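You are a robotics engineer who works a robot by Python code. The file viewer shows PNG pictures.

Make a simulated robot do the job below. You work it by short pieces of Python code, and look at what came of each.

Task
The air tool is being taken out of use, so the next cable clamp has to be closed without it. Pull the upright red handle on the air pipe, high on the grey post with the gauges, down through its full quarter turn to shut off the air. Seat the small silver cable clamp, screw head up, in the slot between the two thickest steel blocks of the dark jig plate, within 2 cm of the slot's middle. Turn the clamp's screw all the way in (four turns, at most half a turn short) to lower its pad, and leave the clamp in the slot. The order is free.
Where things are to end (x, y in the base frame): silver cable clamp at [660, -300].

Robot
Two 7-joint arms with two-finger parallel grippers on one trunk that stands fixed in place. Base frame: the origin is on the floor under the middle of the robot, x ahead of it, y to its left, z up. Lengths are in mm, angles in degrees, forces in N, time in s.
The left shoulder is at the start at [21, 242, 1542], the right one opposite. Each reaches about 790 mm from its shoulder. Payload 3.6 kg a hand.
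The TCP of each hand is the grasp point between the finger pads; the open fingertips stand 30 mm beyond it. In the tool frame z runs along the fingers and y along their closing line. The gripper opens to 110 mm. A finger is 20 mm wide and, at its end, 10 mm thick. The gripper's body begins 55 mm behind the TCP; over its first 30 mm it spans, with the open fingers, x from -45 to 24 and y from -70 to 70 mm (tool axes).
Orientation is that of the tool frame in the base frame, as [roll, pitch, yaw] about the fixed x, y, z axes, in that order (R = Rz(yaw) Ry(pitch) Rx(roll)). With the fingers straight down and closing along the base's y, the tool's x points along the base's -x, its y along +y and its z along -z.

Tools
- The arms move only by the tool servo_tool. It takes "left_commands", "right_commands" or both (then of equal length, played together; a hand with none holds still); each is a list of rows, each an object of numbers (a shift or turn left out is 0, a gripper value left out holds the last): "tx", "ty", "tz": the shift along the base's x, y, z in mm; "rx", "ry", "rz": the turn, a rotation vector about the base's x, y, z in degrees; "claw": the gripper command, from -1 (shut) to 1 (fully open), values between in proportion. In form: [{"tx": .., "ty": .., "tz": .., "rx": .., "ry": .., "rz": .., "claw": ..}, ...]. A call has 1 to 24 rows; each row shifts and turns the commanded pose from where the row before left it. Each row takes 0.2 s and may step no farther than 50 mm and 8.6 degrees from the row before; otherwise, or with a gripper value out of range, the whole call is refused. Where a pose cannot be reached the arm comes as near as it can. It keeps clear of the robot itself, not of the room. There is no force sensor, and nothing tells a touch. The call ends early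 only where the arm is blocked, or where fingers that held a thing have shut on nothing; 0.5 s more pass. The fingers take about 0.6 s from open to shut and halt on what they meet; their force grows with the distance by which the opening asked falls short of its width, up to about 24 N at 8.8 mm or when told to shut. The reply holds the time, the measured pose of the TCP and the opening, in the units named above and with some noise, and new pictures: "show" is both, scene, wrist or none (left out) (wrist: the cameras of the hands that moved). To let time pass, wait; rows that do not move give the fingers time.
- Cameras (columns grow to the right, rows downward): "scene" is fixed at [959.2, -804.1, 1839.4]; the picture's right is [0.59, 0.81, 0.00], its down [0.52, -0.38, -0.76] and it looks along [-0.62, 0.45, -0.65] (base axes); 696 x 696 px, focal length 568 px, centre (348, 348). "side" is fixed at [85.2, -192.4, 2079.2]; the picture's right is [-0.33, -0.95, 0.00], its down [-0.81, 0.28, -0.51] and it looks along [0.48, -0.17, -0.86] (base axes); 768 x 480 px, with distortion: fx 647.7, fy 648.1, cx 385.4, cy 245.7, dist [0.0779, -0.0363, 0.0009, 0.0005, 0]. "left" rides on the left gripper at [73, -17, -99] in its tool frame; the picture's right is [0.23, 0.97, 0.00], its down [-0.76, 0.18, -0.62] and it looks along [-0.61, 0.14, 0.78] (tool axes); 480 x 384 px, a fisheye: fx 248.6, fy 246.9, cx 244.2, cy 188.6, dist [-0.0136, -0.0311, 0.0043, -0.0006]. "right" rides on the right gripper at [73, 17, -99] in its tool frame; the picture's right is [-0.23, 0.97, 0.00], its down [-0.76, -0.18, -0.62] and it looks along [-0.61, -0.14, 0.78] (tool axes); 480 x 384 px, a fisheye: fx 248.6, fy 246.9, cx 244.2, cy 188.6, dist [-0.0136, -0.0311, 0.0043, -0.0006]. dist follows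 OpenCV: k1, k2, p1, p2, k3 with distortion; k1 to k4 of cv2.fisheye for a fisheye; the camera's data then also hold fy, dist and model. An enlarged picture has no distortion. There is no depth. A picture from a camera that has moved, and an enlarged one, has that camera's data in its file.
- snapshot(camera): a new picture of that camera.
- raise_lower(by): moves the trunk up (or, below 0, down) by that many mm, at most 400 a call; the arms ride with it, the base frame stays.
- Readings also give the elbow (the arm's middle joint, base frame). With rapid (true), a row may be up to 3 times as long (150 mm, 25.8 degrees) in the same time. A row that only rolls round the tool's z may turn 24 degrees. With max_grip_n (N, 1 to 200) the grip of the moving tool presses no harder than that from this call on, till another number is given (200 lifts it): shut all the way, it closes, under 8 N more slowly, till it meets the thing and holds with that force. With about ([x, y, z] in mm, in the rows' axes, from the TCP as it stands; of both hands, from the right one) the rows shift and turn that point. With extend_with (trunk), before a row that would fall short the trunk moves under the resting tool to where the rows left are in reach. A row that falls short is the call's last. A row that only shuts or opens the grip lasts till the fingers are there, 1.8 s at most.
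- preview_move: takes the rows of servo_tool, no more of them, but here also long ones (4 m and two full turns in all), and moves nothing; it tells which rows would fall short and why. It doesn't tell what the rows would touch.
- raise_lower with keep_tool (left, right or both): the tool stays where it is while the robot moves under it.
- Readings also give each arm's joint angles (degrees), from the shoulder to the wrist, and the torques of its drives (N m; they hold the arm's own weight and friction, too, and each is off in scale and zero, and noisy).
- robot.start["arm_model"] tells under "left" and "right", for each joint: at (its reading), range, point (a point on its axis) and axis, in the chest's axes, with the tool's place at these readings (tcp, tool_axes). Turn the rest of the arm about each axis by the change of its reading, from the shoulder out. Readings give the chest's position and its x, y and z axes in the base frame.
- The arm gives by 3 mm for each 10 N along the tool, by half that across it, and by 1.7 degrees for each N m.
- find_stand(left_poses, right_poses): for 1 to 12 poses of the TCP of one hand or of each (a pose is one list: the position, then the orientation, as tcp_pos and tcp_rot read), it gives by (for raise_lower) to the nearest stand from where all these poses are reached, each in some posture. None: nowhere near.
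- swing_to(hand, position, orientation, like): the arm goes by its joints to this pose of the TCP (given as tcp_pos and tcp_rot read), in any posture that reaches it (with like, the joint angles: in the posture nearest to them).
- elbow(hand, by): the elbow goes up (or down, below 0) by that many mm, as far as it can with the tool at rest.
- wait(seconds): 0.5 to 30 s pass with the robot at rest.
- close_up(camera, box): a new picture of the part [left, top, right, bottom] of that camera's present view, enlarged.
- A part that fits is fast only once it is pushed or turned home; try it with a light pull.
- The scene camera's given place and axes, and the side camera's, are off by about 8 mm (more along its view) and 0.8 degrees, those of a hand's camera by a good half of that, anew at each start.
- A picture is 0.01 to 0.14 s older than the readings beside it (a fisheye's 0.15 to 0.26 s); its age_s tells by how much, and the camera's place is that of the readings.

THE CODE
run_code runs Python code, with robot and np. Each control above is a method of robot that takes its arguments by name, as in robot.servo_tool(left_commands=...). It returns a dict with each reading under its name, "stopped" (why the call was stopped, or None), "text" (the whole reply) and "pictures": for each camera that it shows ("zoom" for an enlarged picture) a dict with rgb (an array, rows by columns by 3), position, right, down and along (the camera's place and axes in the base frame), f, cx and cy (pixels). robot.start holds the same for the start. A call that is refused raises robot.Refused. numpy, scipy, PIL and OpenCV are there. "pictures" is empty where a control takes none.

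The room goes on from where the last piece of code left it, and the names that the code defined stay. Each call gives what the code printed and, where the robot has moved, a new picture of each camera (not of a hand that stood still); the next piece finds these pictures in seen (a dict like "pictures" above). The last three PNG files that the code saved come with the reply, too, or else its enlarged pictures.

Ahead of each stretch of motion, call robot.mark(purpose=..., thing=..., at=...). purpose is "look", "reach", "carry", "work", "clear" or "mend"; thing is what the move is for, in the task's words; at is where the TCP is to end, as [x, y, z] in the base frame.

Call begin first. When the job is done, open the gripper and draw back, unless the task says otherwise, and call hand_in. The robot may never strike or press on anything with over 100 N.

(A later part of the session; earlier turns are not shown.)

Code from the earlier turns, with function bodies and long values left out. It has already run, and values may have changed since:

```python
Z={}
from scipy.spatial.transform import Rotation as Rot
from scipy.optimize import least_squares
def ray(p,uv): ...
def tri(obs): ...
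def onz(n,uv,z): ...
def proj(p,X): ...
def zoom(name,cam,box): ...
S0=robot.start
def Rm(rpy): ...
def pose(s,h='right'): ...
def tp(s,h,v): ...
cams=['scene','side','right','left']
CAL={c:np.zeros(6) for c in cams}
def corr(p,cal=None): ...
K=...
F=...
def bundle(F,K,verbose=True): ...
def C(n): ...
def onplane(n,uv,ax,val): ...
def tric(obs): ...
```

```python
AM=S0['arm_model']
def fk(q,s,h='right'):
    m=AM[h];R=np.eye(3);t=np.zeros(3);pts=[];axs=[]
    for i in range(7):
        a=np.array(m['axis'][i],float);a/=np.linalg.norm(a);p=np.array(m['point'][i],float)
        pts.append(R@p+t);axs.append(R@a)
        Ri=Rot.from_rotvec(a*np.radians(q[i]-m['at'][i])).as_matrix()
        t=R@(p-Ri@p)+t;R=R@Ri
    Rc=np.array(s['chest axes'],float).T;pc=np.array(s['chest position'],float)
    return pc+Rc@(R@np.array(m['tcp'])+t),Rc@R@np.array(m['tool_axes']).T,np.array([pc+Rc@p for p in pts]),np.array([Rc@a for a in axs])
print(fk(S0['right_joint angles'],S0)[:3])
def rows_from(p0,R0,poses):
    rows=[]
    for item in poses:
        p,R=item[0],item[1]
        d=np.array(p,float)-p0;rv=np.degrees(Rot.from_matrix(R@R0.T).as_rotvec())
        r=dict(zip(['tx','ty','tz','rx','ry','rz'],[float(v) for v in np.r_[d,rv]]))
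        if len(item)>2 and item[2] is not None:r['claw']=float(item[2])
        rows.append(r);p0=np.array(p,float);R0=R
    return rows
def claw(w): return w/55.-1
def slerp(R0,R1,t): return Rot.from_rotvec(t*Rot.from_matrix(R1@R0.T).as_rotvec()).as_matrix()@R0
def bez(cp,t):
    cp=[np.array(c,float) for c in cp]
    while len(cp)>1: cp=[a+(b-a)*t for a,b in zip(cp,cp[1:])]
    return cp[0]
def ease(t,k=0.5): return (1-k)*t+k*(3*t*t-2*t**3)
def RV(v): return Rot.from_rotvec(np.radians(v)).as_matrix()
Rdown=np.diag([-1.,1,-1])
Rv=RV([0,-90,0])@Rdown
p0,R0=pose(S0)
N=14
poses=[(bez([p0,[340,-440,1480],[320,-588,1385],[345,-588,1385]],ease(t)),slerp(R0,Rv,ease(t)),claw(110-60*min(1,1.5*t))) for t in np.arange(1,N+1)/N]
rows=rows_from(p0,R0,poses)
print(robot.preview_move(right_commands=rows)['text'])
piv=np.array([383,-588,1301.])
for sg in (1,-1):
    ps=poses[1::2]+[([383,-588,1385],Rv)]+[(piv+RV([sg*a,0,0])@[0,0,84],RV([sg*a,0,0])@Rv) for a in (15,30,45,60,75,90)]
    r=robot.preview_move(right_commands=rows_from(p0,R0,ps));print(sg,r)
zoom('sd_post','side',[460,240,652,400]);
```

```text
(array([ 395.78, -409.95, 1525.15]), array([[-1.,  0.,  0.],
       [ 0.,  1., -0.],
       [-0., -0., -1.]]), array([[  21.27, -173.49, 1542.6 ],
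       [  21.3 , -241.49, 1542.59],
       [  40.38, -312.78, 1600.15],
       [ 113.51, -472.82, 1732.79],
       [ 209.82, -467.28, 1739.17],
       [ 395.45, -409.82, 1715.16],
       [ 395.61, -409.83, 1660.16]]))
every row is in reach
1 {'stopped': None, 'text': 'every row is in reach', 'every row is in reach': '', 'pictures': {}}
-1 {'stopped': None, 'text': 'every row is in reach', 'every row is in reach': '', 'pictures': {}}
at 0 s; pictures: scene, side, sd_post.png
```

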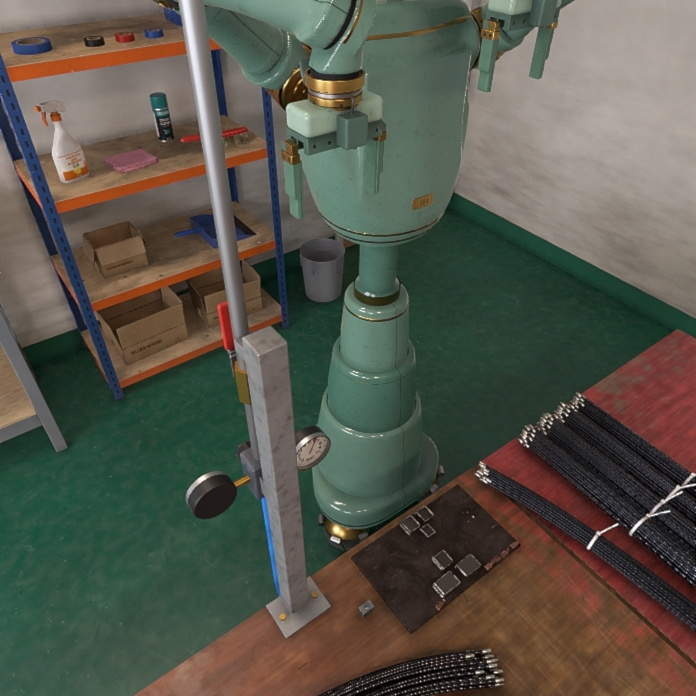

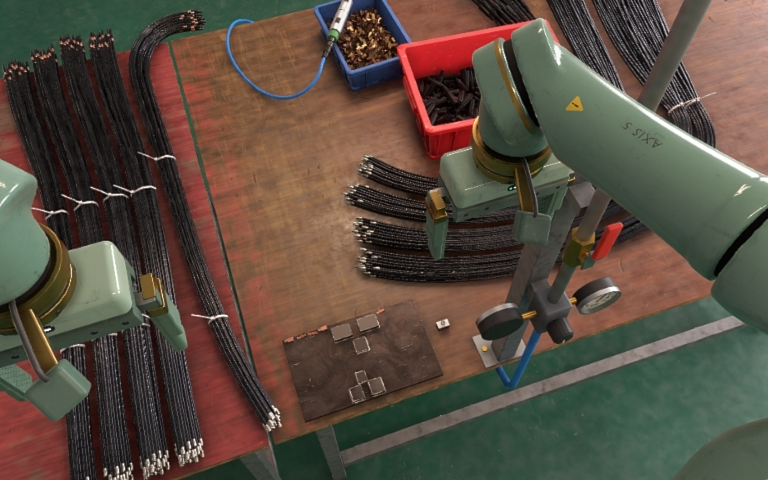

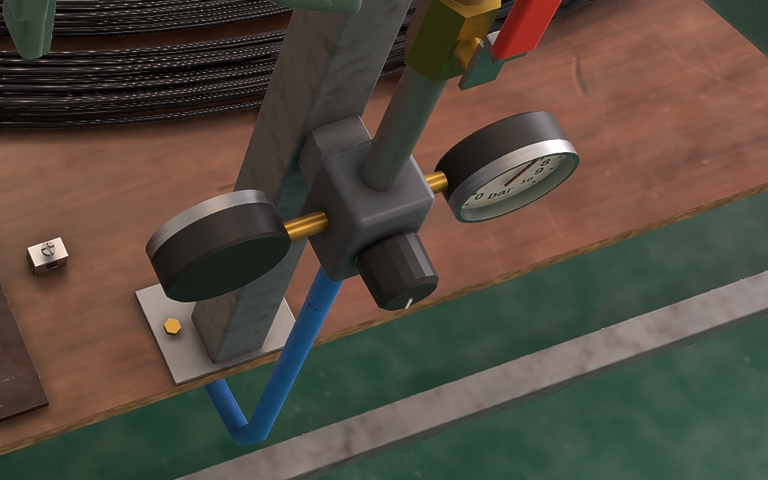

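```python
robot.mark(purpose='reach',thing='red handle on the air pipe',at=[383,-588,1385])
CMD=[p0.copy(),R0.copy()]
def go(poses,**kw):
    global S
    rows=rows_from(CMD[0],CMD[1],poses)
    S=robot.servo_tool(right_commands=rows,**kw)
    CMD[0]=np.array(poses[-1][0],float);CMD[1]=poses[-1][1]
    p,R=pose(S)
    print('stopped',S['stopped'],'t',S['clock'],'pos',p,'err',p-CMD[0],np.degrees(Rot.from_matrix(R@CMD[1].T).as_rotvec()),'w',S['right_grip_width'])
    print(' q',S['right_joint angles'],'tau',S['right_joint torques'],'elbow',S['right_elbow'])
    if S['stopped'] or 'short' in S['text']: print(S['text'])
    return S
go(poses);print(S['text'])
```

```text
stopped None t 4.2 pos [ 343.9 -589.  1385.2] err [-1.1 -1.   0.2] [ 0.07 -0.08 -0.  ] w 49.4
 q [135.3, 135.6, -131.0, 107.2, -47.2, 21.2, 96.4] tau [-1.29, -8.17, 7.04, 2.95, 0.36, -0.16, 0.15] elbow [-111.3, -475.9, 1385.7]
clock: 4.2
left_tcp_pos: [346.9, -35.8, 1600.4]
left_tcp_rot: [-179.9, -0.2, -179.7]
left_grip_width: 110.1
left_joint angles: [124.5, 4.6, -86.1, 81.1, -100.8, 125.5, -143.0]
left_joint torques: [13.14, 3.23, 5.93, -2.72, 0.02, -0.07, -0.06]
left_elbow: [279.2, 237.6, 1719.9]
right_tcp_pos: [343.9, -589.0, 1385.2]
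right_tcp_rot: [40.9, 89.9, 40.9]
right_grip_width: 49.4
right_joint angles: [135.3, 135.6, -131.0, 107.2, -47.2, 21.2, 96.4]
right_joint torques: [-1.29, -8.17, 7.04, 2.95, 0.36, -0.16, 0.15]
right_elbow: [-111.3, -475.9, 1385.7]
right joints allow a turn about the tool's z of: [170.0, -280.0]
trunk travel left (down, up): [-655.0, 108.0]
chest position: [0.4, -0.2, 1542.6]
chest axes: [[1.0, 0.0, -0.0029], [0.0, 1.0, 0.0002], [0.0029, -0.0002, 1.0]]
at 4 s; pictures: scene, right, side
```

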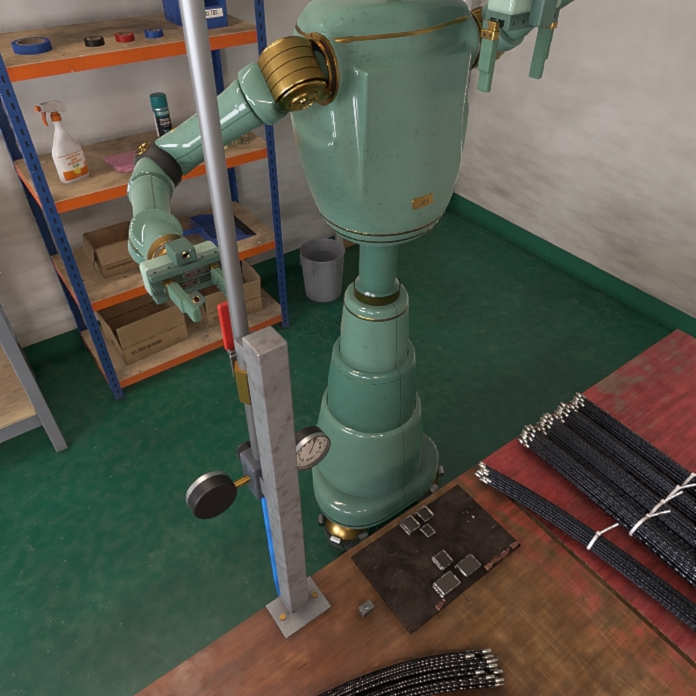

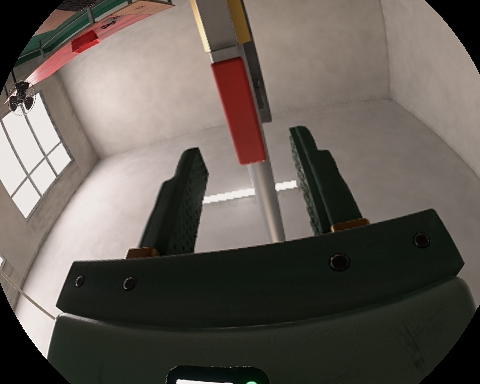

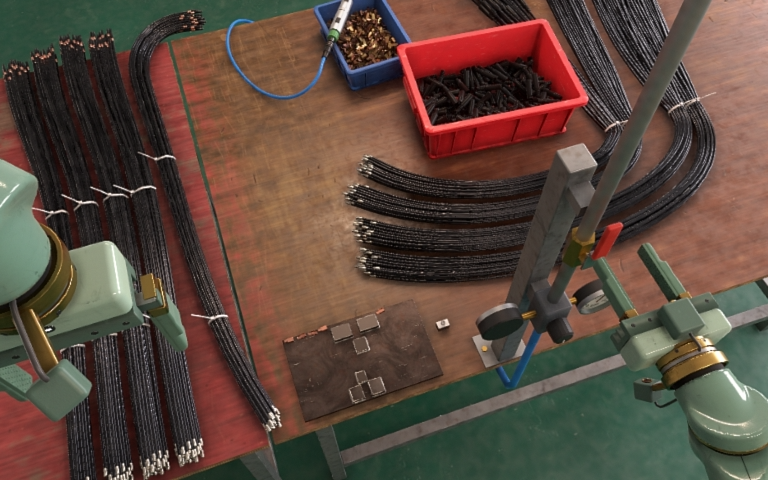

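```python
S1=S
zoom('sd_v1','side',[560,210,680,285])
zoom('sc_v1','scene',[170,270,260,360])
zoom('r_v1','right',[150,0,340,190]);
```

```text
at 4 s; pictures: sd_v1.png, sc_v1.png, r_v1.png
```

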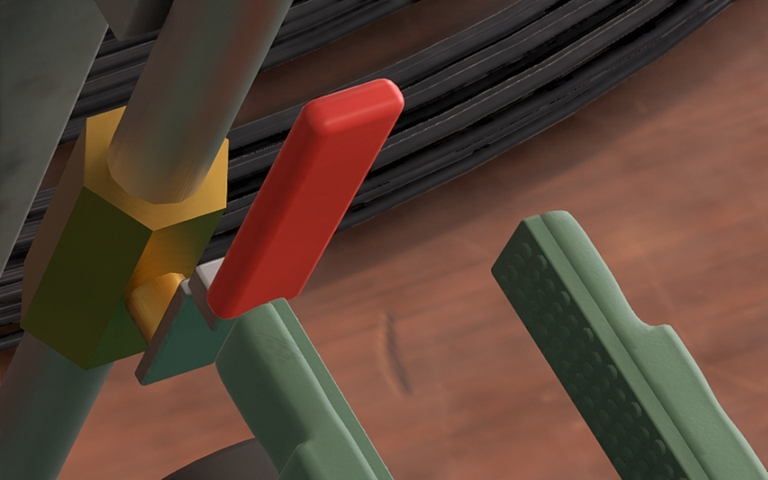

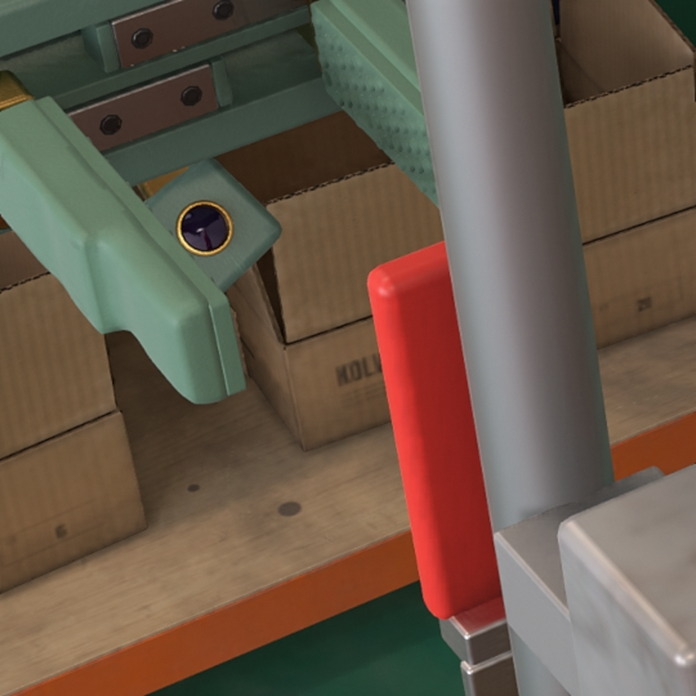

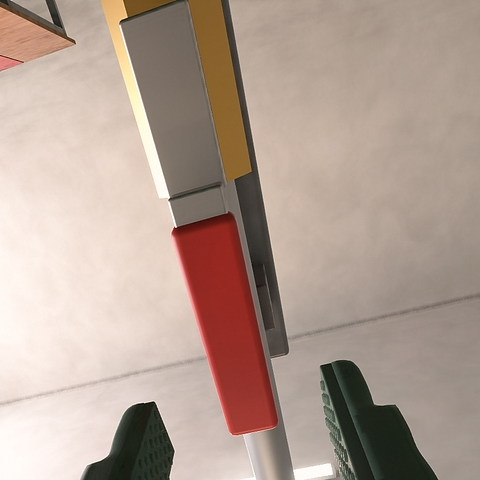

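```python
KK=[('sc_rh0',(506,481),S0,'right',1,1),('sc_rh0',(555,506),S0,'right',-1,1),('sc_rh0',(186,628),S0,'right',-1,-1),
('sc_lh0',(434,485),S0,'left',1,1),('sc_lh0',(495,502),S0,'left',-1,1),('sc_lh0',(194,579),S0,'left',-1,-1),
('sd_rh0',(152,375),S0,'right',1,1),
('r_f1',(124,199),S0,'right',1,1),('r_f1',(119,388),S0,'right',-1,1),
('r_f2',(277,206),S0,'right',1,-1),('r_f2',(372,378),S0,'right',-1,-1),
('sd_lh0',(642,340),S0,'left',1,-1),('sd_lh0',(123,425),S0,'left',-1,1),
('sd_v1',(524,218),S1,'right',-1,-1),('sd_v1',(491,270),S1,'right',1,-1),('sd_v1',(285,298),S1,'right',-1,1),
('sc_v1',(229,299),S1,'right',-1,-1),('sc_v1',(246,390),S1,'right',1,-1),
('r_v1',(321,365),S1,'right',1,1),('r_v1',(322,415),S1,'right',-1,1),('r_v1',(154,401),S1,'right',1,-1),('r_v1',(174,452),S1,'right',-1,-1)]
F['hex1']+=[('r_v1',(251,174))];F['hex2']+=[('r_v1',(158,197))]
F['pl']=[('sd_piv',(158,441)),('r_piv',(262,188)),('r_v1',(187,0))]
F['ob']=[('sd_piv',(311,325)),('r_piv',(139,222)),('r_v1',(222,184))]
F['ob2']=[('sd_piv',(452,282)),('sc_piv',(211,240)),('r_v1',(168,198))]
def bundle(F,KK,verbose=True,Ls=1.0,same_z=[],show=None):
    names=list(F);X0=np.array([tric(F[k])[0] for k in names])
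    sig={'scene':[6,6,10,.6,.6,.6],'side':[6,6,10,.6,.6,.6],'right':[3,3,5,.35,.35,.35],'left':[3,3,5,.35,.35,.35]}
    lab=[]
    def res(x):
        cal={c:x[6*i:6*i+6] for i,c in enumerate(cams)};L,W,G=x[24:27];X=x[27:].reshape(-1,3)
        r=[cal[c]/sig[c] for c in cams]+[np.array([(L-30)/Ls,(W-10)/.5,G/.5])];Q={};lab.clear();lab.extend(cams+['LWG'])
        def q(n):
            if n not in Q:Q[n]=corr(Z[n],cal)
            return Q[n]
        for k,P in zip(names,X):
            for n,uv in F[k]:
                p=q(n);d=np.linalg.norm(P-p['position']);s=np.hypot(1.0,0.3*p['f']/d)
                if p['cam'] in('right','left'): s=np.hypot(s,p['f']*0.001)
                r.append((proj(p,P)-uv)/s);lab.append((k,n))
        for n,uv,st,h,sx,sy in KK:
            P=tp(st,h,(sx*W,sy*(st[h+'_grip_width']/2+G),L))
            p=q(n);d=np.linalg.norm(P-p['position']);s=np.hypot(1.5,0.4*p['f']/d)
            r.append((proj(p,P)-uv)/s);lab.append((n,uv))
        for grp in same_z:
            z=np.array([X[names.index(k)][2] for k in grp]);r.append((z-z.mean())/0.15);lab.append(grp)
        res.r=r
        return np.concatenate(r)
    sol=least_squares(res,np.r_[np.concatenate([CAL[c] for c in cams]),30,10,0,X0.ravel()])
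    res(sol.x)
    for i,c in enumerate(cams): CAL[c]=sol.x[6*i:6*i+6]
    cov=np.linalg.inv(sol.jac.T@sol.jac);sda=np.sqrt(np.diag(cov));sd=sda[27:].reshape(-1,3)
    P=dict(zip(names,sol.x[27:].reshape(-1,3)))
    print(CAL,'LWG',sol.x[24:27],sda[24:27],'cost',round(sol.cost,1),len(sol.fun))
    for l,r in zip(lab,res.r):
        if np.abs(r).max()>2: print('  big',l,r)
    if verbose:
        for k,s in zip(names,sd):
            if show is None or k in show: print(k,P[k],s)
    return P
SZ=[['A','B','C','D'],['c1','c2','c3','c4']]
P=bundle(F,KK,Ls=10,same_z=SZ,show=['hex1','hex2','screw','bR1'])
P=bundle(F,KK,Ls=.5,same_z=SZ)
```

```text
{'scene': array([ 1.53,  4.61, -8.96, -0.73, -0.04, -0.4 ]), 'side': array([-0.56, -3.9 ,  5.03, -0.18, -0.4 ,  0.26]), 'right': array([ 0.44, -1.57, 11.24,  0.44, -0.47, -0.03]), 'left': array([-0.71, -0.71,  5.84,  0.07,  0.07,  0.09])} LWG [31.78  9.41  0.28] [0.4  0.13 0.13] cost 276.9 225
  big right [ 0.15 -0.52  2.25  1.27 -1.33 -0.08]
  big ('hex1', 'sd_piv') [-5.04  2.67]
  big ('hex1', 'r_piv') [ 2.5  -1.03]
  big ('hex1', 'r_f2') [ 2.53 -1.47]
  big ('hex1', 'r_v1') [-10.43   7.86]
  big ('hex2', 'sd_piv') [2.63 0.17]
  big ('hex2', 'r_piv') [-2.3   0.66]
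  big ('hex2', 'sc_piv') [-1.16  3.11]
  big ('hex2', 'r_f2') [-2.21  0.64]
  big ('hex2', 'r_v1') [10.29 -3.2 ]
  big ('r_f1', (124, 199)) [ 1.99 -2.88]
  big ('r_f1', (119, 388)) [ 1.91 -3.31]
  big ('r_f2', (277, 206)) [-0.27 -3.14]
  big ('r_f2', (372, 378)) [-0.44 -3.21]
  big ('sd_v1', (285, 298)) [ 2.28 -2.49]
  big ('sc_v1', (246, 390)) [ 0.73 -2.09]
  big ('r_v1', (321, 365)) [-1.91  3.49]
  big ('r_v1', (322, 415)) [1.31 5.98]
  big ('r_v1', (154, 401)) [-0.47  2.98]
  big ('r_v1', (174, 452)) [-0.65  2.11]
screw [ 597.26 -488.92  781.44] [1.73 0.75 2.31]
bR1 [ 638.26 -313.65  777.19] [1.84 1.02 2.29]
hex1 [ 424.47 -577.28 1330.46] [0.5  0.32 0.39]
hex2 [ 425.71 -598.29 1327.82] [0.5  0.27 0.31]
{'scene': array([ 1.63,  4.51, -9.6 , -0.71, -0.05, -0.39]), 'side': array([-0.06, -5.07,  4.32, -0.28, -0.43,  0.3 ]), 'right': array([ 0.44, -0.89, 10.95,  0.58, -0.48,  0.07]), 'left': array([-0.36, -0.78,  5.33,  0.1 ,  0.11,  0.13])} LWG [31.08  9.43  0.24] [0.31 0.13 0.13] cost 280.7 225
  big right [ 0.15 -0.3   2.19  1.65 -1.38  0.2 ]
  big LWG [ 2.17 -1.15  0.48]
  big ('hex1', 'sd_piv') [-5.12  2.54]
  big ('hex1', 'r_piv') [ 2.52 -1.17]
  big ('hex1', 'r_f2') [ 2.55 -1.61]
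  big ('hex1', 'r_v1') [-10.55   7.95]
  big ('hex2', 'sd_piv') [2.55 0.07]
  big ('hex2', 'r_piv') [-2.26  0.55]
  big ('hex2', 'sc_piv') [-1.19  3.19]
  big ('hex2', 'r_f2') [-2.17  0.52]
  big ('hex2', 'r_v1') [10.23 -3.05]
  big ('r_f1', (124, 199)) [ 2.02 -3.18]
  big ('r_f1', (119, 388)) [ 2.05 -3.43]
  big ('r_f2', (277, 206)) [-0.37 -2.81]
  big ('r_f2', (372, 378)) [-0.43 -2.73]
  big ('sd_v1', (285, 298)) [ 2.49 -2.07]
  big ('r_v1', (321, 365)) [-1.93  3.41]
  big ('r_v1', (322, 415)) [1.36 6.02]
  big ('r_v1', (154, 401)) [-0.47  3.08]
  big ('r_v1', (174, 452)) [-0.58  2.31]
A [ 494.  -449.2  763.9] [1.8  0.84 2.28]
B [ 493.53 -148.31  763.94] [1.93 1.28 2.28]
C [ 678.23 -148.12  763.96] [1.99 1.36 2.28]
D [ 678.7  -448.99  763.92] [1.83 0.87 2.28]
c1 [ 588.8  -501.19  773.26] [1.72 0.72 2.25]
c2 [ 588.82 -475.74  773.24] [1.73 0.75 2.25]
c3 [ 604.11 -475.69  773.26] [1.73 0.75 2.25]
c4 [ 604.18 -501.14  773.25] [1.72 0.73 2.25]
screw [ 596.49 -488.42  780.04] [1.71 0.73 2.26]
bR1 [ 637.6  -312.93  776.01] [1.82 0.99 2.26]
bR2 [ 666.48 -312.65  776.81] [1.83 1.01 2.29]
bR3 [ 666.46 -354.65  775.96] [1.81 0.94 2.31]
bR4 [ 637.79 -355.3   775.97] [1.8  0.92 2.27]
bL1 [ 635.43 -294.06  776.04] [1.83 1.02 2.25]
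bL2 [ 665.35 -293.99  775.92] [1.84 1.04 2.29]
bL3 [ 665.41 -253.71  776.8 ] [1.86 1.1  2.27]
bL4 [ 635.57 -253.68  775.93] [1.86 1.08 2.25]
s1 [ 625.7  -318.19  771.08] [1.83 0.98 2.27]
s2 [ 625.34 -290.88  771.31] [1.84 1.02 2.26]
s3 [ 595.35 -290.72  771.09] [1.84 1.   2.24]
s4 [ 595.44 -318.08  771.23] [1.82 0.96 2.24]
hex1 [ 423.95 -577.22 1330.47] [0.47 0.32 0.39]
hex2 [ 425.15 -598.21 1327.81] [0.45 0.27 0.31]
hex3 [ 439.17 -571.28 1329.  ] [1.46 1.83 3.24]
hex4 [ 423.97 -579.19 1270.58] [1.5  1.88 3.72]
pl [ 408.58 -579.41 1290.81] [0.56 0.31 0.36]
ob [ 400.09 -580.76 1327.62] [0.48 0.31 0.36]
ob2 [ 399.86 -596.36 1327.18] [0.49 0.27 0.31]
at 4 s; pictures: none, as the robot has not moved
```

```python
F['hex1']=F['hex1'][:-1];F['hex2']=F['hex2'][:-1];F['hex3']+=[('r_v1',(251,174))]
KK=[k for k in KK if k[0]!='r_v1']
P=bundle(F,KK,Ls=10,same_z=SZ,show=['hex1','hex2','screw','bR1'])
P=bundle(F,KK,Ls=.5,same_z=SZ)
zoom('r_g1','right',[275,110,335,170])
zoom('r_g2','right',[165,130,225,190]);
```

```text
{'scene': array([ 1.16,  4.06, -9.07, -0.72, -0.01, -0.4 ]), 'side': array([ 0.52, -4.92,  3.77, -0.25, -0.46,  0.32]), 'right': array([ 0.15, -1.85,  9.58,  0.43, -0.35, -0.14]), 'left': array([-0.29, -0.66,  5.13,  0.08,  0.12,  0.12])} LWG [30.98  9.56  0.38] [0.41 0.13 0.14] cost 38.7 215
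  big ('ob2', 'r_v1') [-0.54  2.44]
screw [ 596.61 -488.11  780.85] [1.74 0.76 2.33]
bR1 [ 637.75 -312.69  776.79] [1.85 1.02 2.31]
hex1 [ 425.13 -580.32 1328.52] [1.14 1.54 2.62]
hex2 [ 425.02 -597.12 1328.8 ] [0.5  0.31 0.41]
{'scene': array([ 1.2 ,  4.  , -9.41, -0.71, -0.01, -0.4 ]), 'side': array([ 0.78, -5.56,  3.38, -0.31, -0.48,  0.35]), 'right': array([ 0.15, -1.48,  9.42,  0.5 , -0.36, -0.09]), 'left': array([-0.1 , -0.69,  4.84,  0.1 ,  0.14,  0.14])} LWG [30.58  9.57  0.36] [0.32 0.13 0.14] cost 39.8 215
  big ('ob2', 'r_v1') [-0.54  2.49]
A [ 493.73 -448.6   763.98] [1.8  0.85 2.3 ]
B [ 493.19 -147.52  764.02] [1.94 1.29 2.3 ]
C [ 678.01 -147.29  764.04] [2.   1.37 2.3 ]
D [ 678.47 -448.36  764.  ] [1.84 0.88 2.3 ]
c1 [ 588.48 -500.6   773.3 ] [1.73 0.73 2.28]
c2 [ 588.51 -475.14  773.29] [1.74 0.75 2.28]
c3 [ 603.8  -475.09  773.31] [1.74 0.76 2.28]
c4 [ 603.85 -500.55  773.29] [1.73 0.74 2.28]
screw [ 596.18 -487.83  780.1 ] [1.72 0.74 2.28]
bR1 [ 637.38 -312.3   776.15] [1.83 0.99 2.28]
bR2 [ 666.26 -312.03  776.97] [1.84 1.01 2.31]
bR3 [ 666.23 -354.04  776.09] [1.82 0.95 2.33]
bR4 [ 637.55 -354.68  776.09] [1.81 0.93 2.29]
bL1 [ 635.22 -293.42  776.2 ] [1.84 1.02 2.27]
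bL2 [ 665.14 -293.36  776.08] [1.85 1.04 2.3 ]
bL3 [ 665.22 -253.07  776.98] [1.87 1.11 2.29]
bL4 [ 635.37 -253.03  776.1 ] [1.86 1.09 2.26]
s1 [ 625.47 -317.55  771.22] [1.84 0.98 2.29]
s2 [ 625.12 -290.23  771.45] [1.85 1.03 2.28]
s3 [ 595.12 -290.07  771.23] [1.84 1.01 2.26]
s4 [ 595.21 -317.44  771.35] [1.83 0.97 2.26]
hex1 [ 424.88 -580.37 1328.39] [1.12 1.53 2.61]
hex2 [ 424.7  -597.08 1328.82] [0.46 0.31 0.41]
hex3 [ 439.22 -571.88 1328.53] [0.48 0.33 0.43]
hex4 [ 424.04 -579.75 1269.76] [1.53 1.92 3.81]
pl [ 408.7  -579.97 1289.5 ] [0.57 0.32 0.37]
ob [ 400.12 -581.31 1326.65] [0.49 0.32 0.37]
ob2 [ 399.45 -596.31 1326.79] [0.49 0.28 0.31]
at 4 s; pictures: r_g1.png, r_g2.png
```

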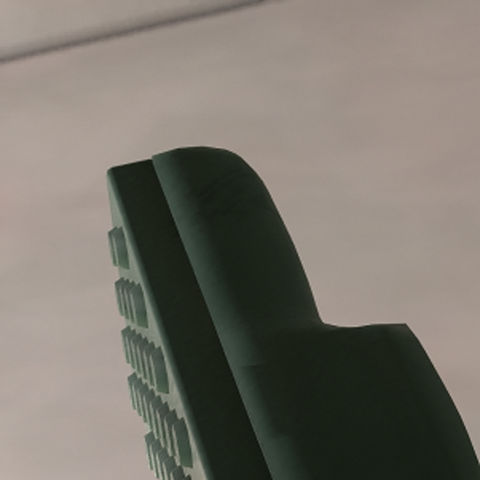

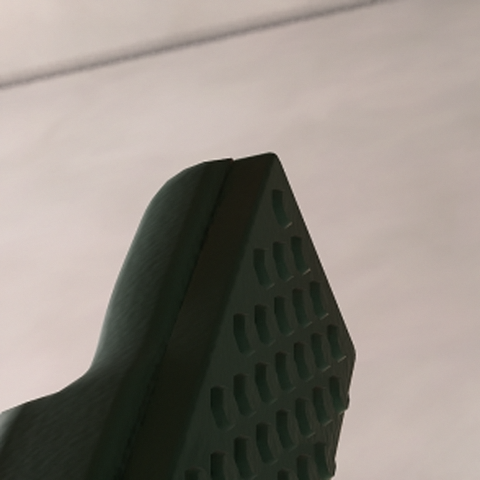

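```python
KK+=[('r_g1',(107,168),S1,'right',1,1),('r_g2',(275,151),S1,'right',1,-1),('r_g2',(356,356),S1,'right',-1,-1)]
go([([362,-588.6,1385],Rv,claw(44)),([376,-588.6,1385],Rv,claw(36)),([382,-588.6,1385],Rv,claw(30)),([382,-588.6,1385],Rv,-1)])
zoom('sd_v2','side',[560,210,680,285]);
```

```text
stopped None t 5.5 pos [ 381.4 -589.4 1386.2] err [-0.6 -0.8  1.2] [-0.1  -0.28  0.1 ] w 19.5
 q [140.7, 130.5, -137.0, 103.5, -45.5, 17.3, 96.9] tau [-0.09, -9.17, 6.81, 3.14, 0.31, -0.15, 0.14] elbow [-82.9, -493.9, 1387.5]
at 6 s; pictures: scene, right, side, sd_v2.png
```

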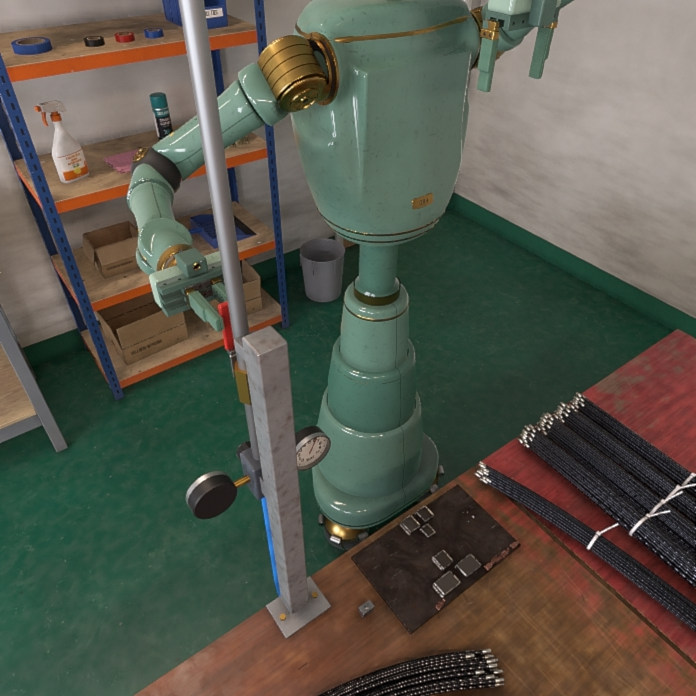

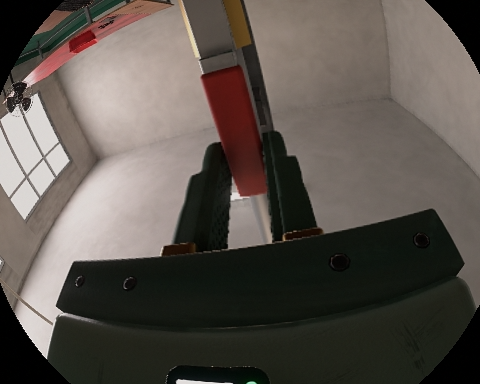

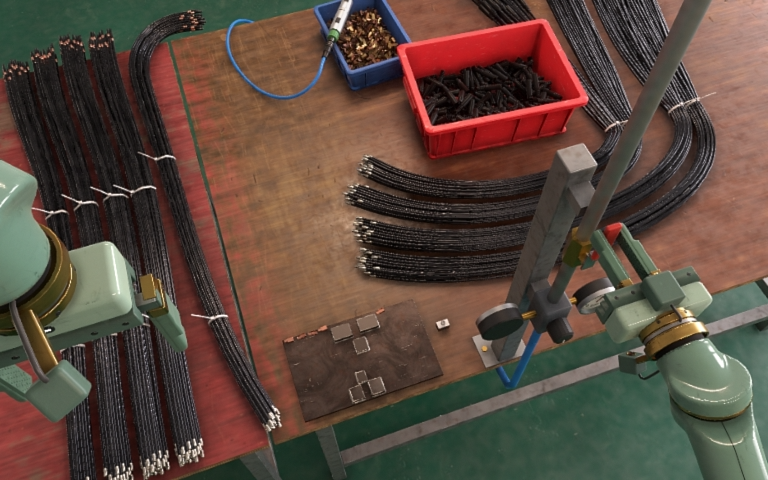

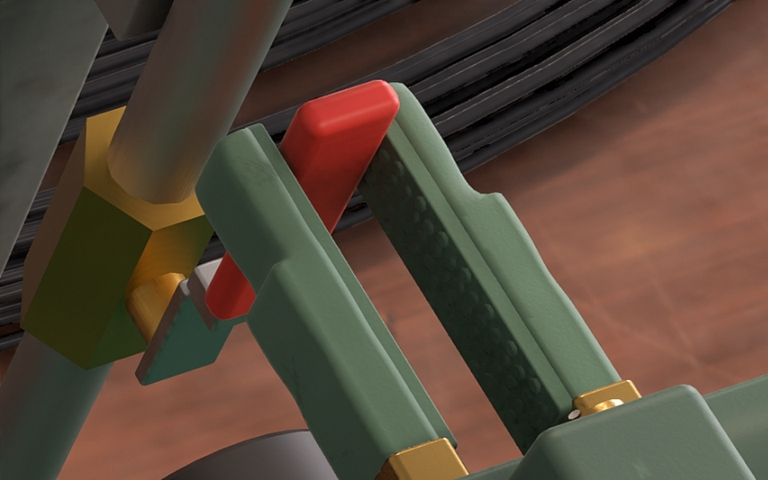

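```python
piv=np.array([382,-588.6,1299.]);rad=1385-1299.
def arc(a): return (piv+RV([a,0,0])@[0,0,rad],RV([a,0,0])@Rv)
robot.mark(purpose='work',thing='red handle on the air pipe',at=arc(-90)[0].tolist())
go([arc(-1.5),arc(-3)])
zoom('sd_v3','side',[560,210,680,285]);
```

```text
stopped None t 6.2 pos [ 380.5 -586.1 1385.6] err [-1.5  -2.    0.72] [ 0.6  -0.13  0.  ] w 19.4
 q [140.4, 130.5, -137.2, 104.4, -46.3, 16.2, 95.9] tau [-0.23, -10.11, 5.37, 3.97, -0.04, 0.28, -0.11] elbow [-86.2, -490.6, 1383.1]
at 6 s; pictures: scene, right, side, sd_v3.png
```

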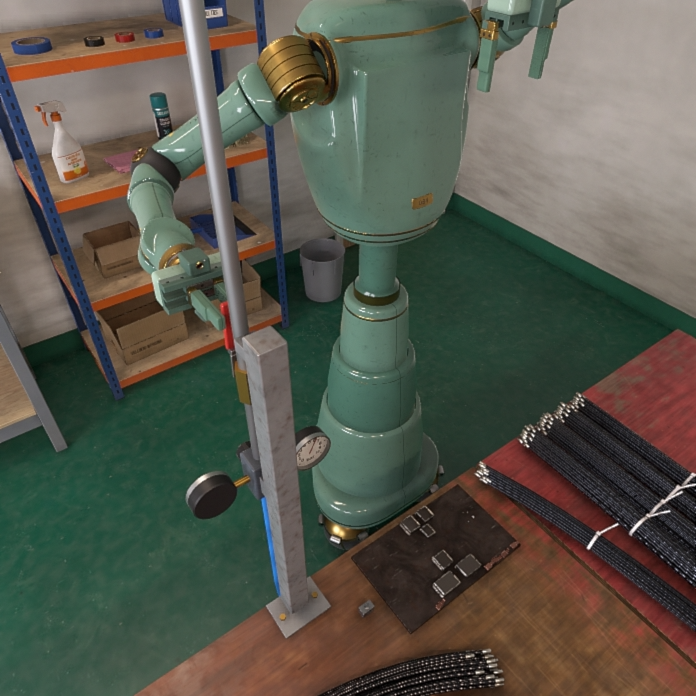

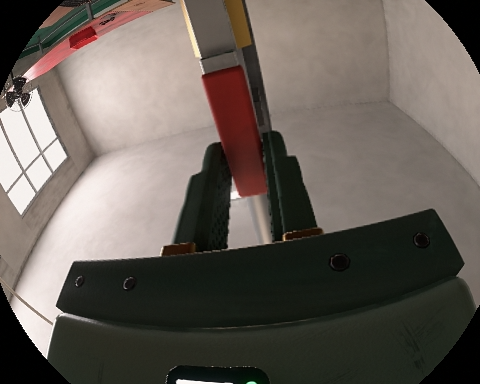

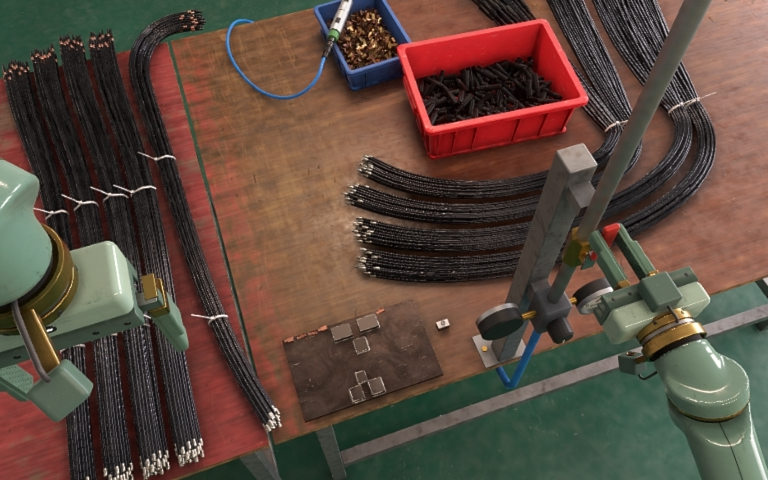

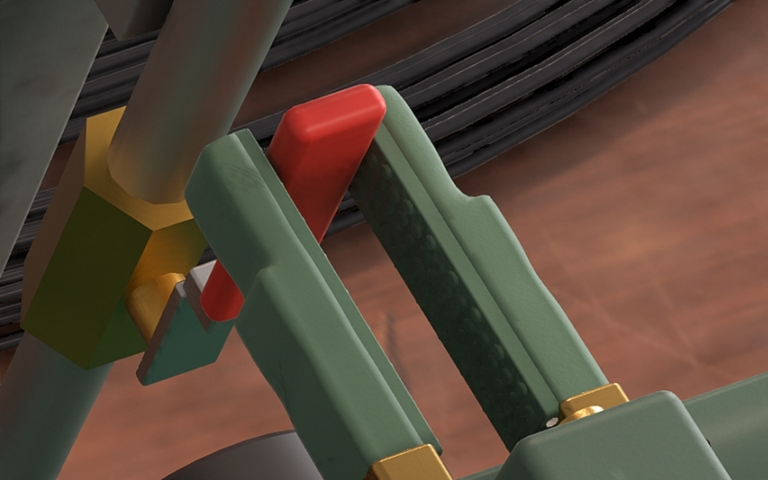

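```python
go([arc(-a) for a in (6,10,15,21,27,33,39,45,51,57,63,69,75,80,84)])
zoom('sd_v4','side',[520,215,640,290])
zoom('r_v4','right',[150,0,340,190]);
```

```text
stopped None t 12.3 pos [ 381.5 -503.8 1309.2] err [-0.5  -0.73  1.21] [-0.1  -0.5  -0.15] w 19.8
 q [76.8, 95.5, -127.8, 110.3, 82.8, 61.3, -121.0] tau [0.96, 1.42, 3.03, 1.36, -0.33, -0.51, 0.05] elbow [9.2, -554.6, 1527.3]
at 12 s; pictures: scene, right, side, sd_v4.png, r_v4.png
```

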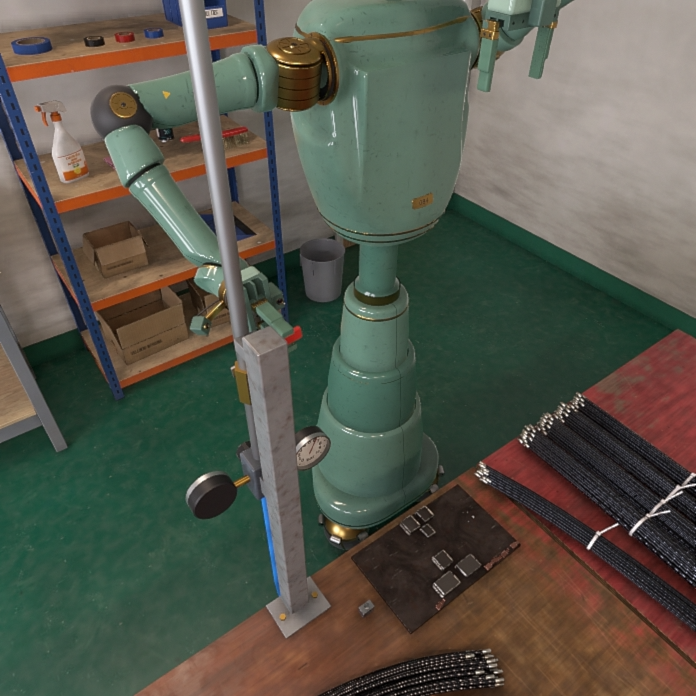

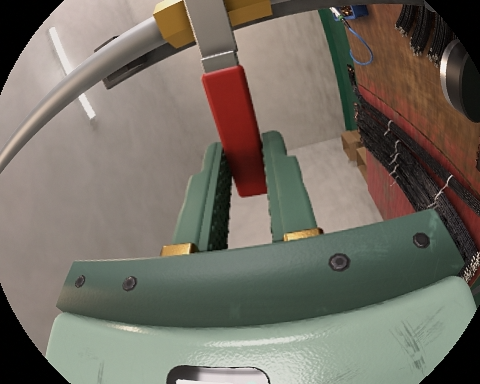

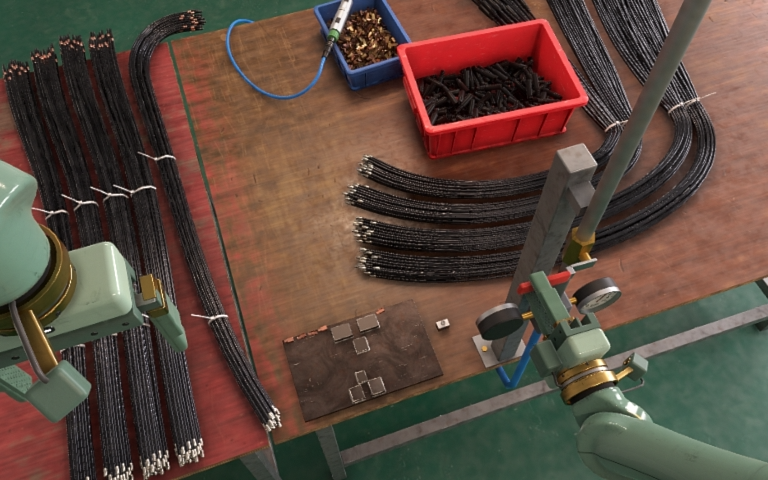

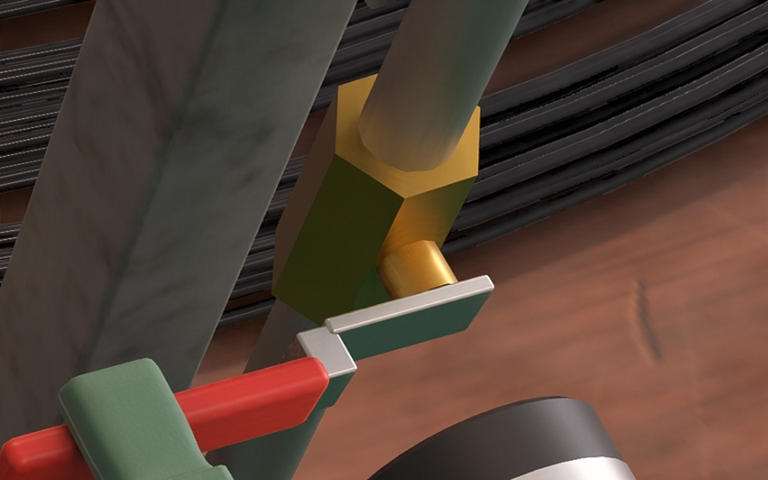

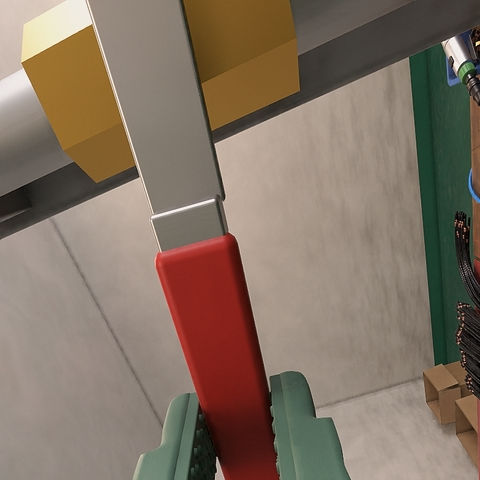

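```python
go([arc(-a) for a in (87.5,90,91.8)])
zoom('sd_v5','side',[500,235,620,310])
zoom('r_v5','right',[150,0,340,190]);
```

```text
stopped None t 13.3 pos [ 382.2 -502.4 1299.8] err [0.2  0.24 3.5 ] [ 1.4  -0.3  -0.09] w 19.1
 q [75.7, 93.9, -128.6, 109.2, 82.5, 63.7, -127.8] tau [-0.31, 0.72, 1.39, 0.77, -0.73, -1.26, -0.61] elbow [17.3, -555.6, 1524.8]
at 13 s; pictures: scene, right, side, sd_v5.png, r_v5.png
```

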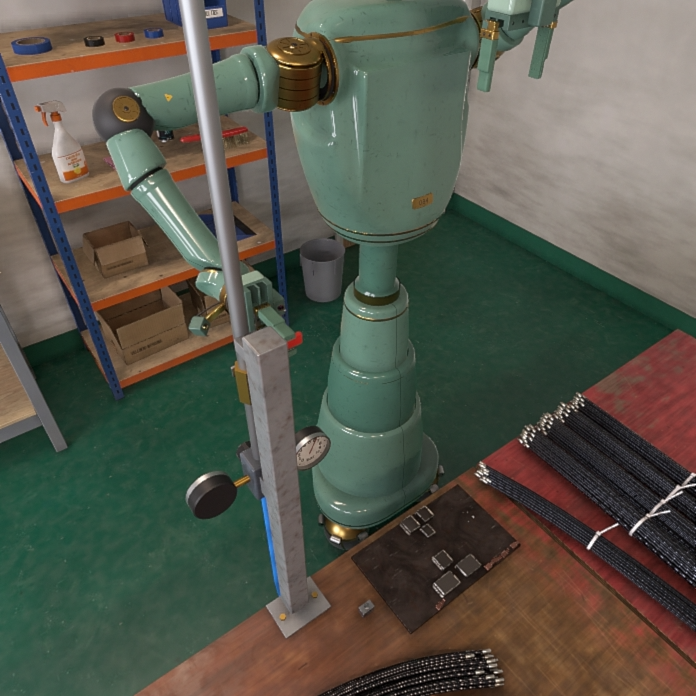

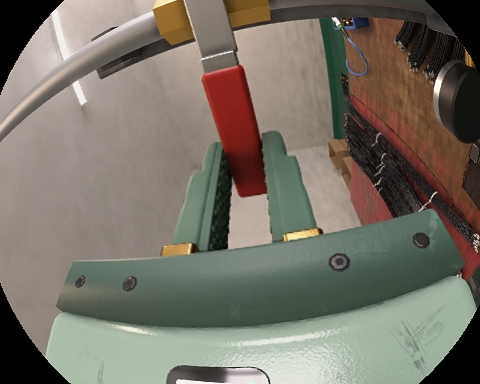

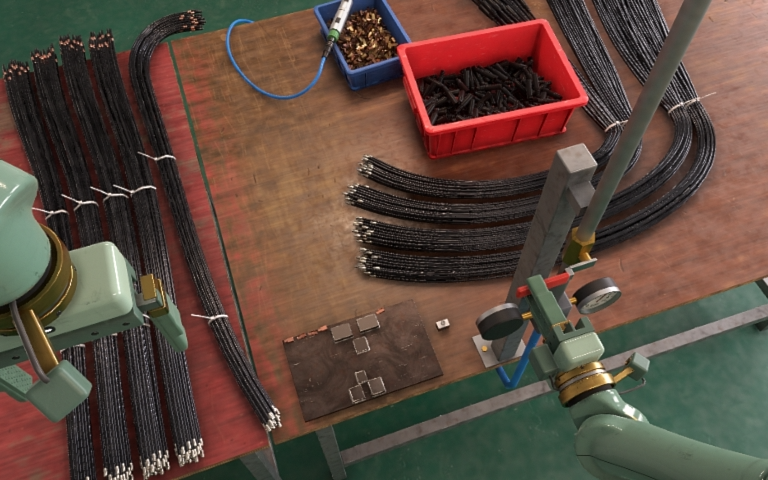

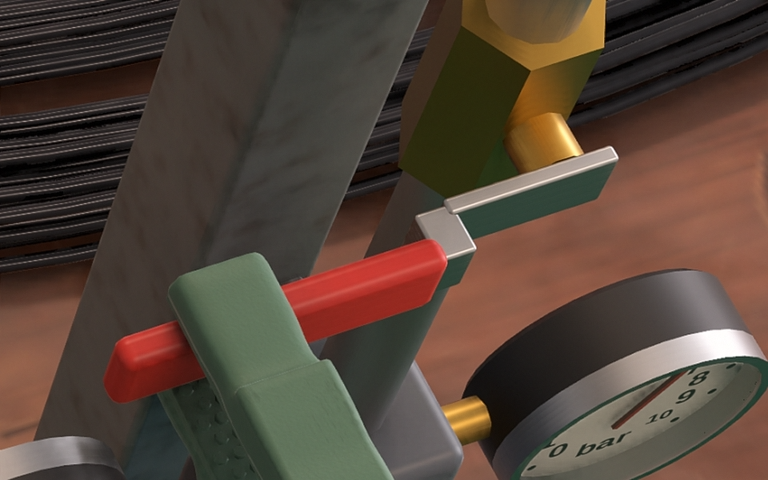

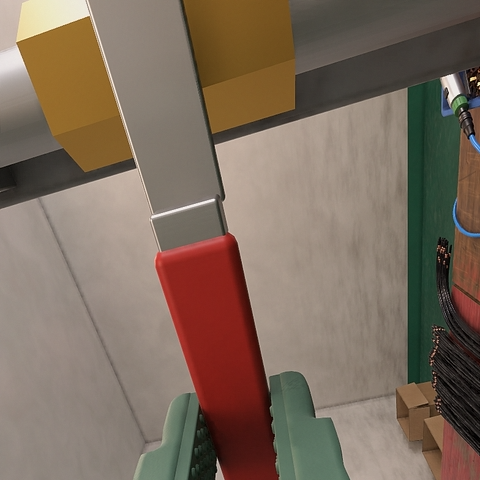

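```python
print(S['text'])
print('gauge +y edge',onplane('sd_post',(147,250),0,448),'stub',onplane('sd_post',(305,226),0,439),'knob',onplane('sd_post',(408,295),1,-588.8))
print('gauge',tric([('sd_post',(205,225)),('sc_post',(386,335))]))
lo=np.array([r[0] for r in AM['right']['range']]);hi=np.array([r[1] for r in AM['right']['range']])
def ik(p,R,q0,s,wq=0.02,elb=None):
    def f(q):
        pp,RR,pts,_=fk(q,s)
        r=[pp-p,3*np.degrees(Rot.from_matrix(RR@R.T).as_rotvec()),wq*(q-q0)]
        if elb is not None:r.append(0.02*(pts[3]-elb))
        return np.concatenate(r)
    so=least_squares(f,np.clip(q0,lo+.1,hi-.1),bounds=(lo,hi))
    return so.x,np.abs(so.fun[:6]).max(),fk(so.x,s)[2][3]
def Rd(psi): return RV([0,0,psi-180])@Rdown
np.set_printoptions(precision=1,suppress=True,linewidth=160)
for psi in (-150,-120,-90,-45,0,34):
    q=np.array(S['right_joint angles']);print('psi',psi)
    for t in np.arange(1,17)/16:
        q,e,el=ik(bez([[382,-502,1299],[320,-502,1299],[330,-360,1300],[480,-340,1300]],t),slerp(CMD[1],Rd(psi),t),q,S)
        if t in(.25,.5,.75,1):print('  ',q,round(e,1),el)
for x in (500,550,600,630,650,670,690,720,750):
    print(x,[robot.find_stand(right_poses=[[x,-242,z,180,0,0]])['text'] for z in (800,900,1000,1100)])
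```

```text
clock: 13.3
left_tcp_pos: [346.5, -36.1, 1600.4]
left_tcp_rot: [-179.9, -0.1, -179.7]
left_grip_width: 110.1
left_joint angles: [124.5, 4.6, -86.1, 81.1, -100.8, 125.5, -143.0]
left_joint torques: [12.38, 3.05, 6.21, -2.47, 0.01, -0.09, -0.06]
left_elbow: [279.2, 237.6, 1719.9]
right_tcp_pos: [382.2, -502.4, 1299.8]
right_tcp_rot: [-89.7, -0.4, -90.1]
right_grip_width: 19.1
right_joint angles: [75.7, 93.9, -128.6, 109.2, 82.5, 63.7, -127.8]
right_joint torques: [-0.31, 0.72, 1.39, 0.77, -0.73, -1.26, -0.61]
right_elbow: [17.3, -555.6, 1524.8]
right joints allow a turn about the tool's z of: [300.0, -40.0]
trunk travel left (down, up): [-655.0, 108.0]
chest position: [1.3, -0.6, 1542.1]
chest axes: [[1.0, -0.0001, -0.0024], [0.0001, 1.0, 0.0003], [0.0024, -0.0003, 1.0]]
gauge +y edge [ 448.   -462.09 1113.52] stub [ 439.   -554.06 1096.21] knob [ 384.08 -588.8  1095.93]
gauge (array([ 455.29, -503.83, 1098.99]), array([2.38, 2.38]))
psi -150
   [  71.5  103.5 -115.4  129.1  131.7   47.4 -153.7] 0.0 [ -27.9 -551.5 1545.4]
   [ -30.1  126.7  -19.8  138.   164.    58.3 -130.9] 0.0 [ 134.4 -498.  1682.7]
   [-36.7 147.  -15.  125.5 164.   15.6 -72.5] 32.7 [ 197.6 -418.3 1731.6]
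   [-58.1 144.1  25.   88.  141.2 -60.1  10.5] 0.0 [ 255.7 -415.  1656.7]
psi -120
   [  68.7  104.9 -112.   127.3  129.7   38.6 -153.1] 0.0 [ -33.5 -550.5 1551.8]
   [ -20.9  121.1  -26.6  136.1  164.    46.4 -146.9] 0.0 [  98.8 -515.9 1673. ]
   [-36.3 147.  -14.4 124.3 164.   11.3 -92.9] 24.3 [ 196.5 -418.1 1732.8]
   [-57.7 144.9  23.8  88.  142.2 -59.2 -20.5] 0.0 [ 256.6 -412.  1659.3]
psi -90
   [  67.2  105.8 -110.1  125.   123.4   31.  -149.5] 0.0 [ -37.3 -549.6 1555.9]
   [ -12.1  117.5  -33.5  133.6  164.    34.3 -160.7] 0.0 [  72.  -526.2 1663.8]
   [ -36.1  147.   -13.8  123.1  164.     7.2 -113.4] 15.4 [ 195.8 -417.8 1733.7]
   [-57.1 146.1  22.1  88.  143.8 -57.8 -52. ] 0.0 [ 258.  -407.2 1663.2]
psi -45
   [  70.2  106.8 -112.1  120.8  102.3   22.1 -134.9] 0.0 [ -43.4 -548.5 1553.8]
   [  -2.2  114.4  -42.   128.6  157.    16.8 -172. ] 0.0 [  46.9 -534.2 1652.3]
   [ -35.9  147.   -12.6  121.4  164.     1.2 -144.3] 0.9 [ 195.7 -417.3 1734.3]
   [-56.6 147.   20.7  88.  145.2 -56.8 -98.2] 0.0 [ 259.2 -403.3 1666.1]
psi 0
   [  69.1  106.1 -111.6  115.7   67.    23.6 -110.8] 0.0 [ -39.3 -549.3 1553.8]
   [  9.1 110.1 -50.6 122.3  45.2   4.1 -80.7] 0.0 [  25.6 -542.7 1630.2]
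   [-36.8 147.  -15.1 117.4  40.9  12.4 -62.9] 0.0 [ 198.  -418.4 1731.1]
   [-56.6 147.   20.6  88.  -65.   56.8   6.4] 0.0 [ 259.1 -403.4 1666.2]
psi 34
   [  66.3  104.4 -110.6  110.9   48.    31.8 -103.7] 0.0 [ -29.9 -551.  1553.3]
   [ 15.8 106.8 -55.5 116.1  -1.4  18.1 -60.3] 0.0 [  18.5 -547.7 1611.3]
   [-35.1 135.7 -10.  113.2  -9.8  19.3 -48.4] 0.0 [ 170.8 -463.7 1705.1]
   [-56.6 147.   20.6  88.  -65.   56.8 -27.6] 0.0 [ 259.1 -403.4 1666.1]
500 ['by: -400.0', 'by: -300.0', 'by: -300.0', 'by: -200.0']
550 ['by: -400.0', 'by: -400.0', 'by: -400.0', 'by: -400.0']
600 ['by: -500.0', 'by: -500.0', 'by: -500.0', 'by: -400.0']
630 ['by: -600.0', 'by: -600.0', 'by: -500.0', 'by: -400.0']
650 ['by: -600.0', 'by: -600.0', 'by: -500.0', 'by: None']
670 ['by: -600.0', 'by: -600.0', 'by: -600.0', 'by: None']
690 ['by: -600.0', 'by: -600.0', 'by: None', 'by: None']
720 ['by: -600.0', 'by: -600.0', 'by: None', 'by: None']
750 ['by: None', 'by: None', 'by: None', 'by: None']
at 13 s; pictures: scene, side
```

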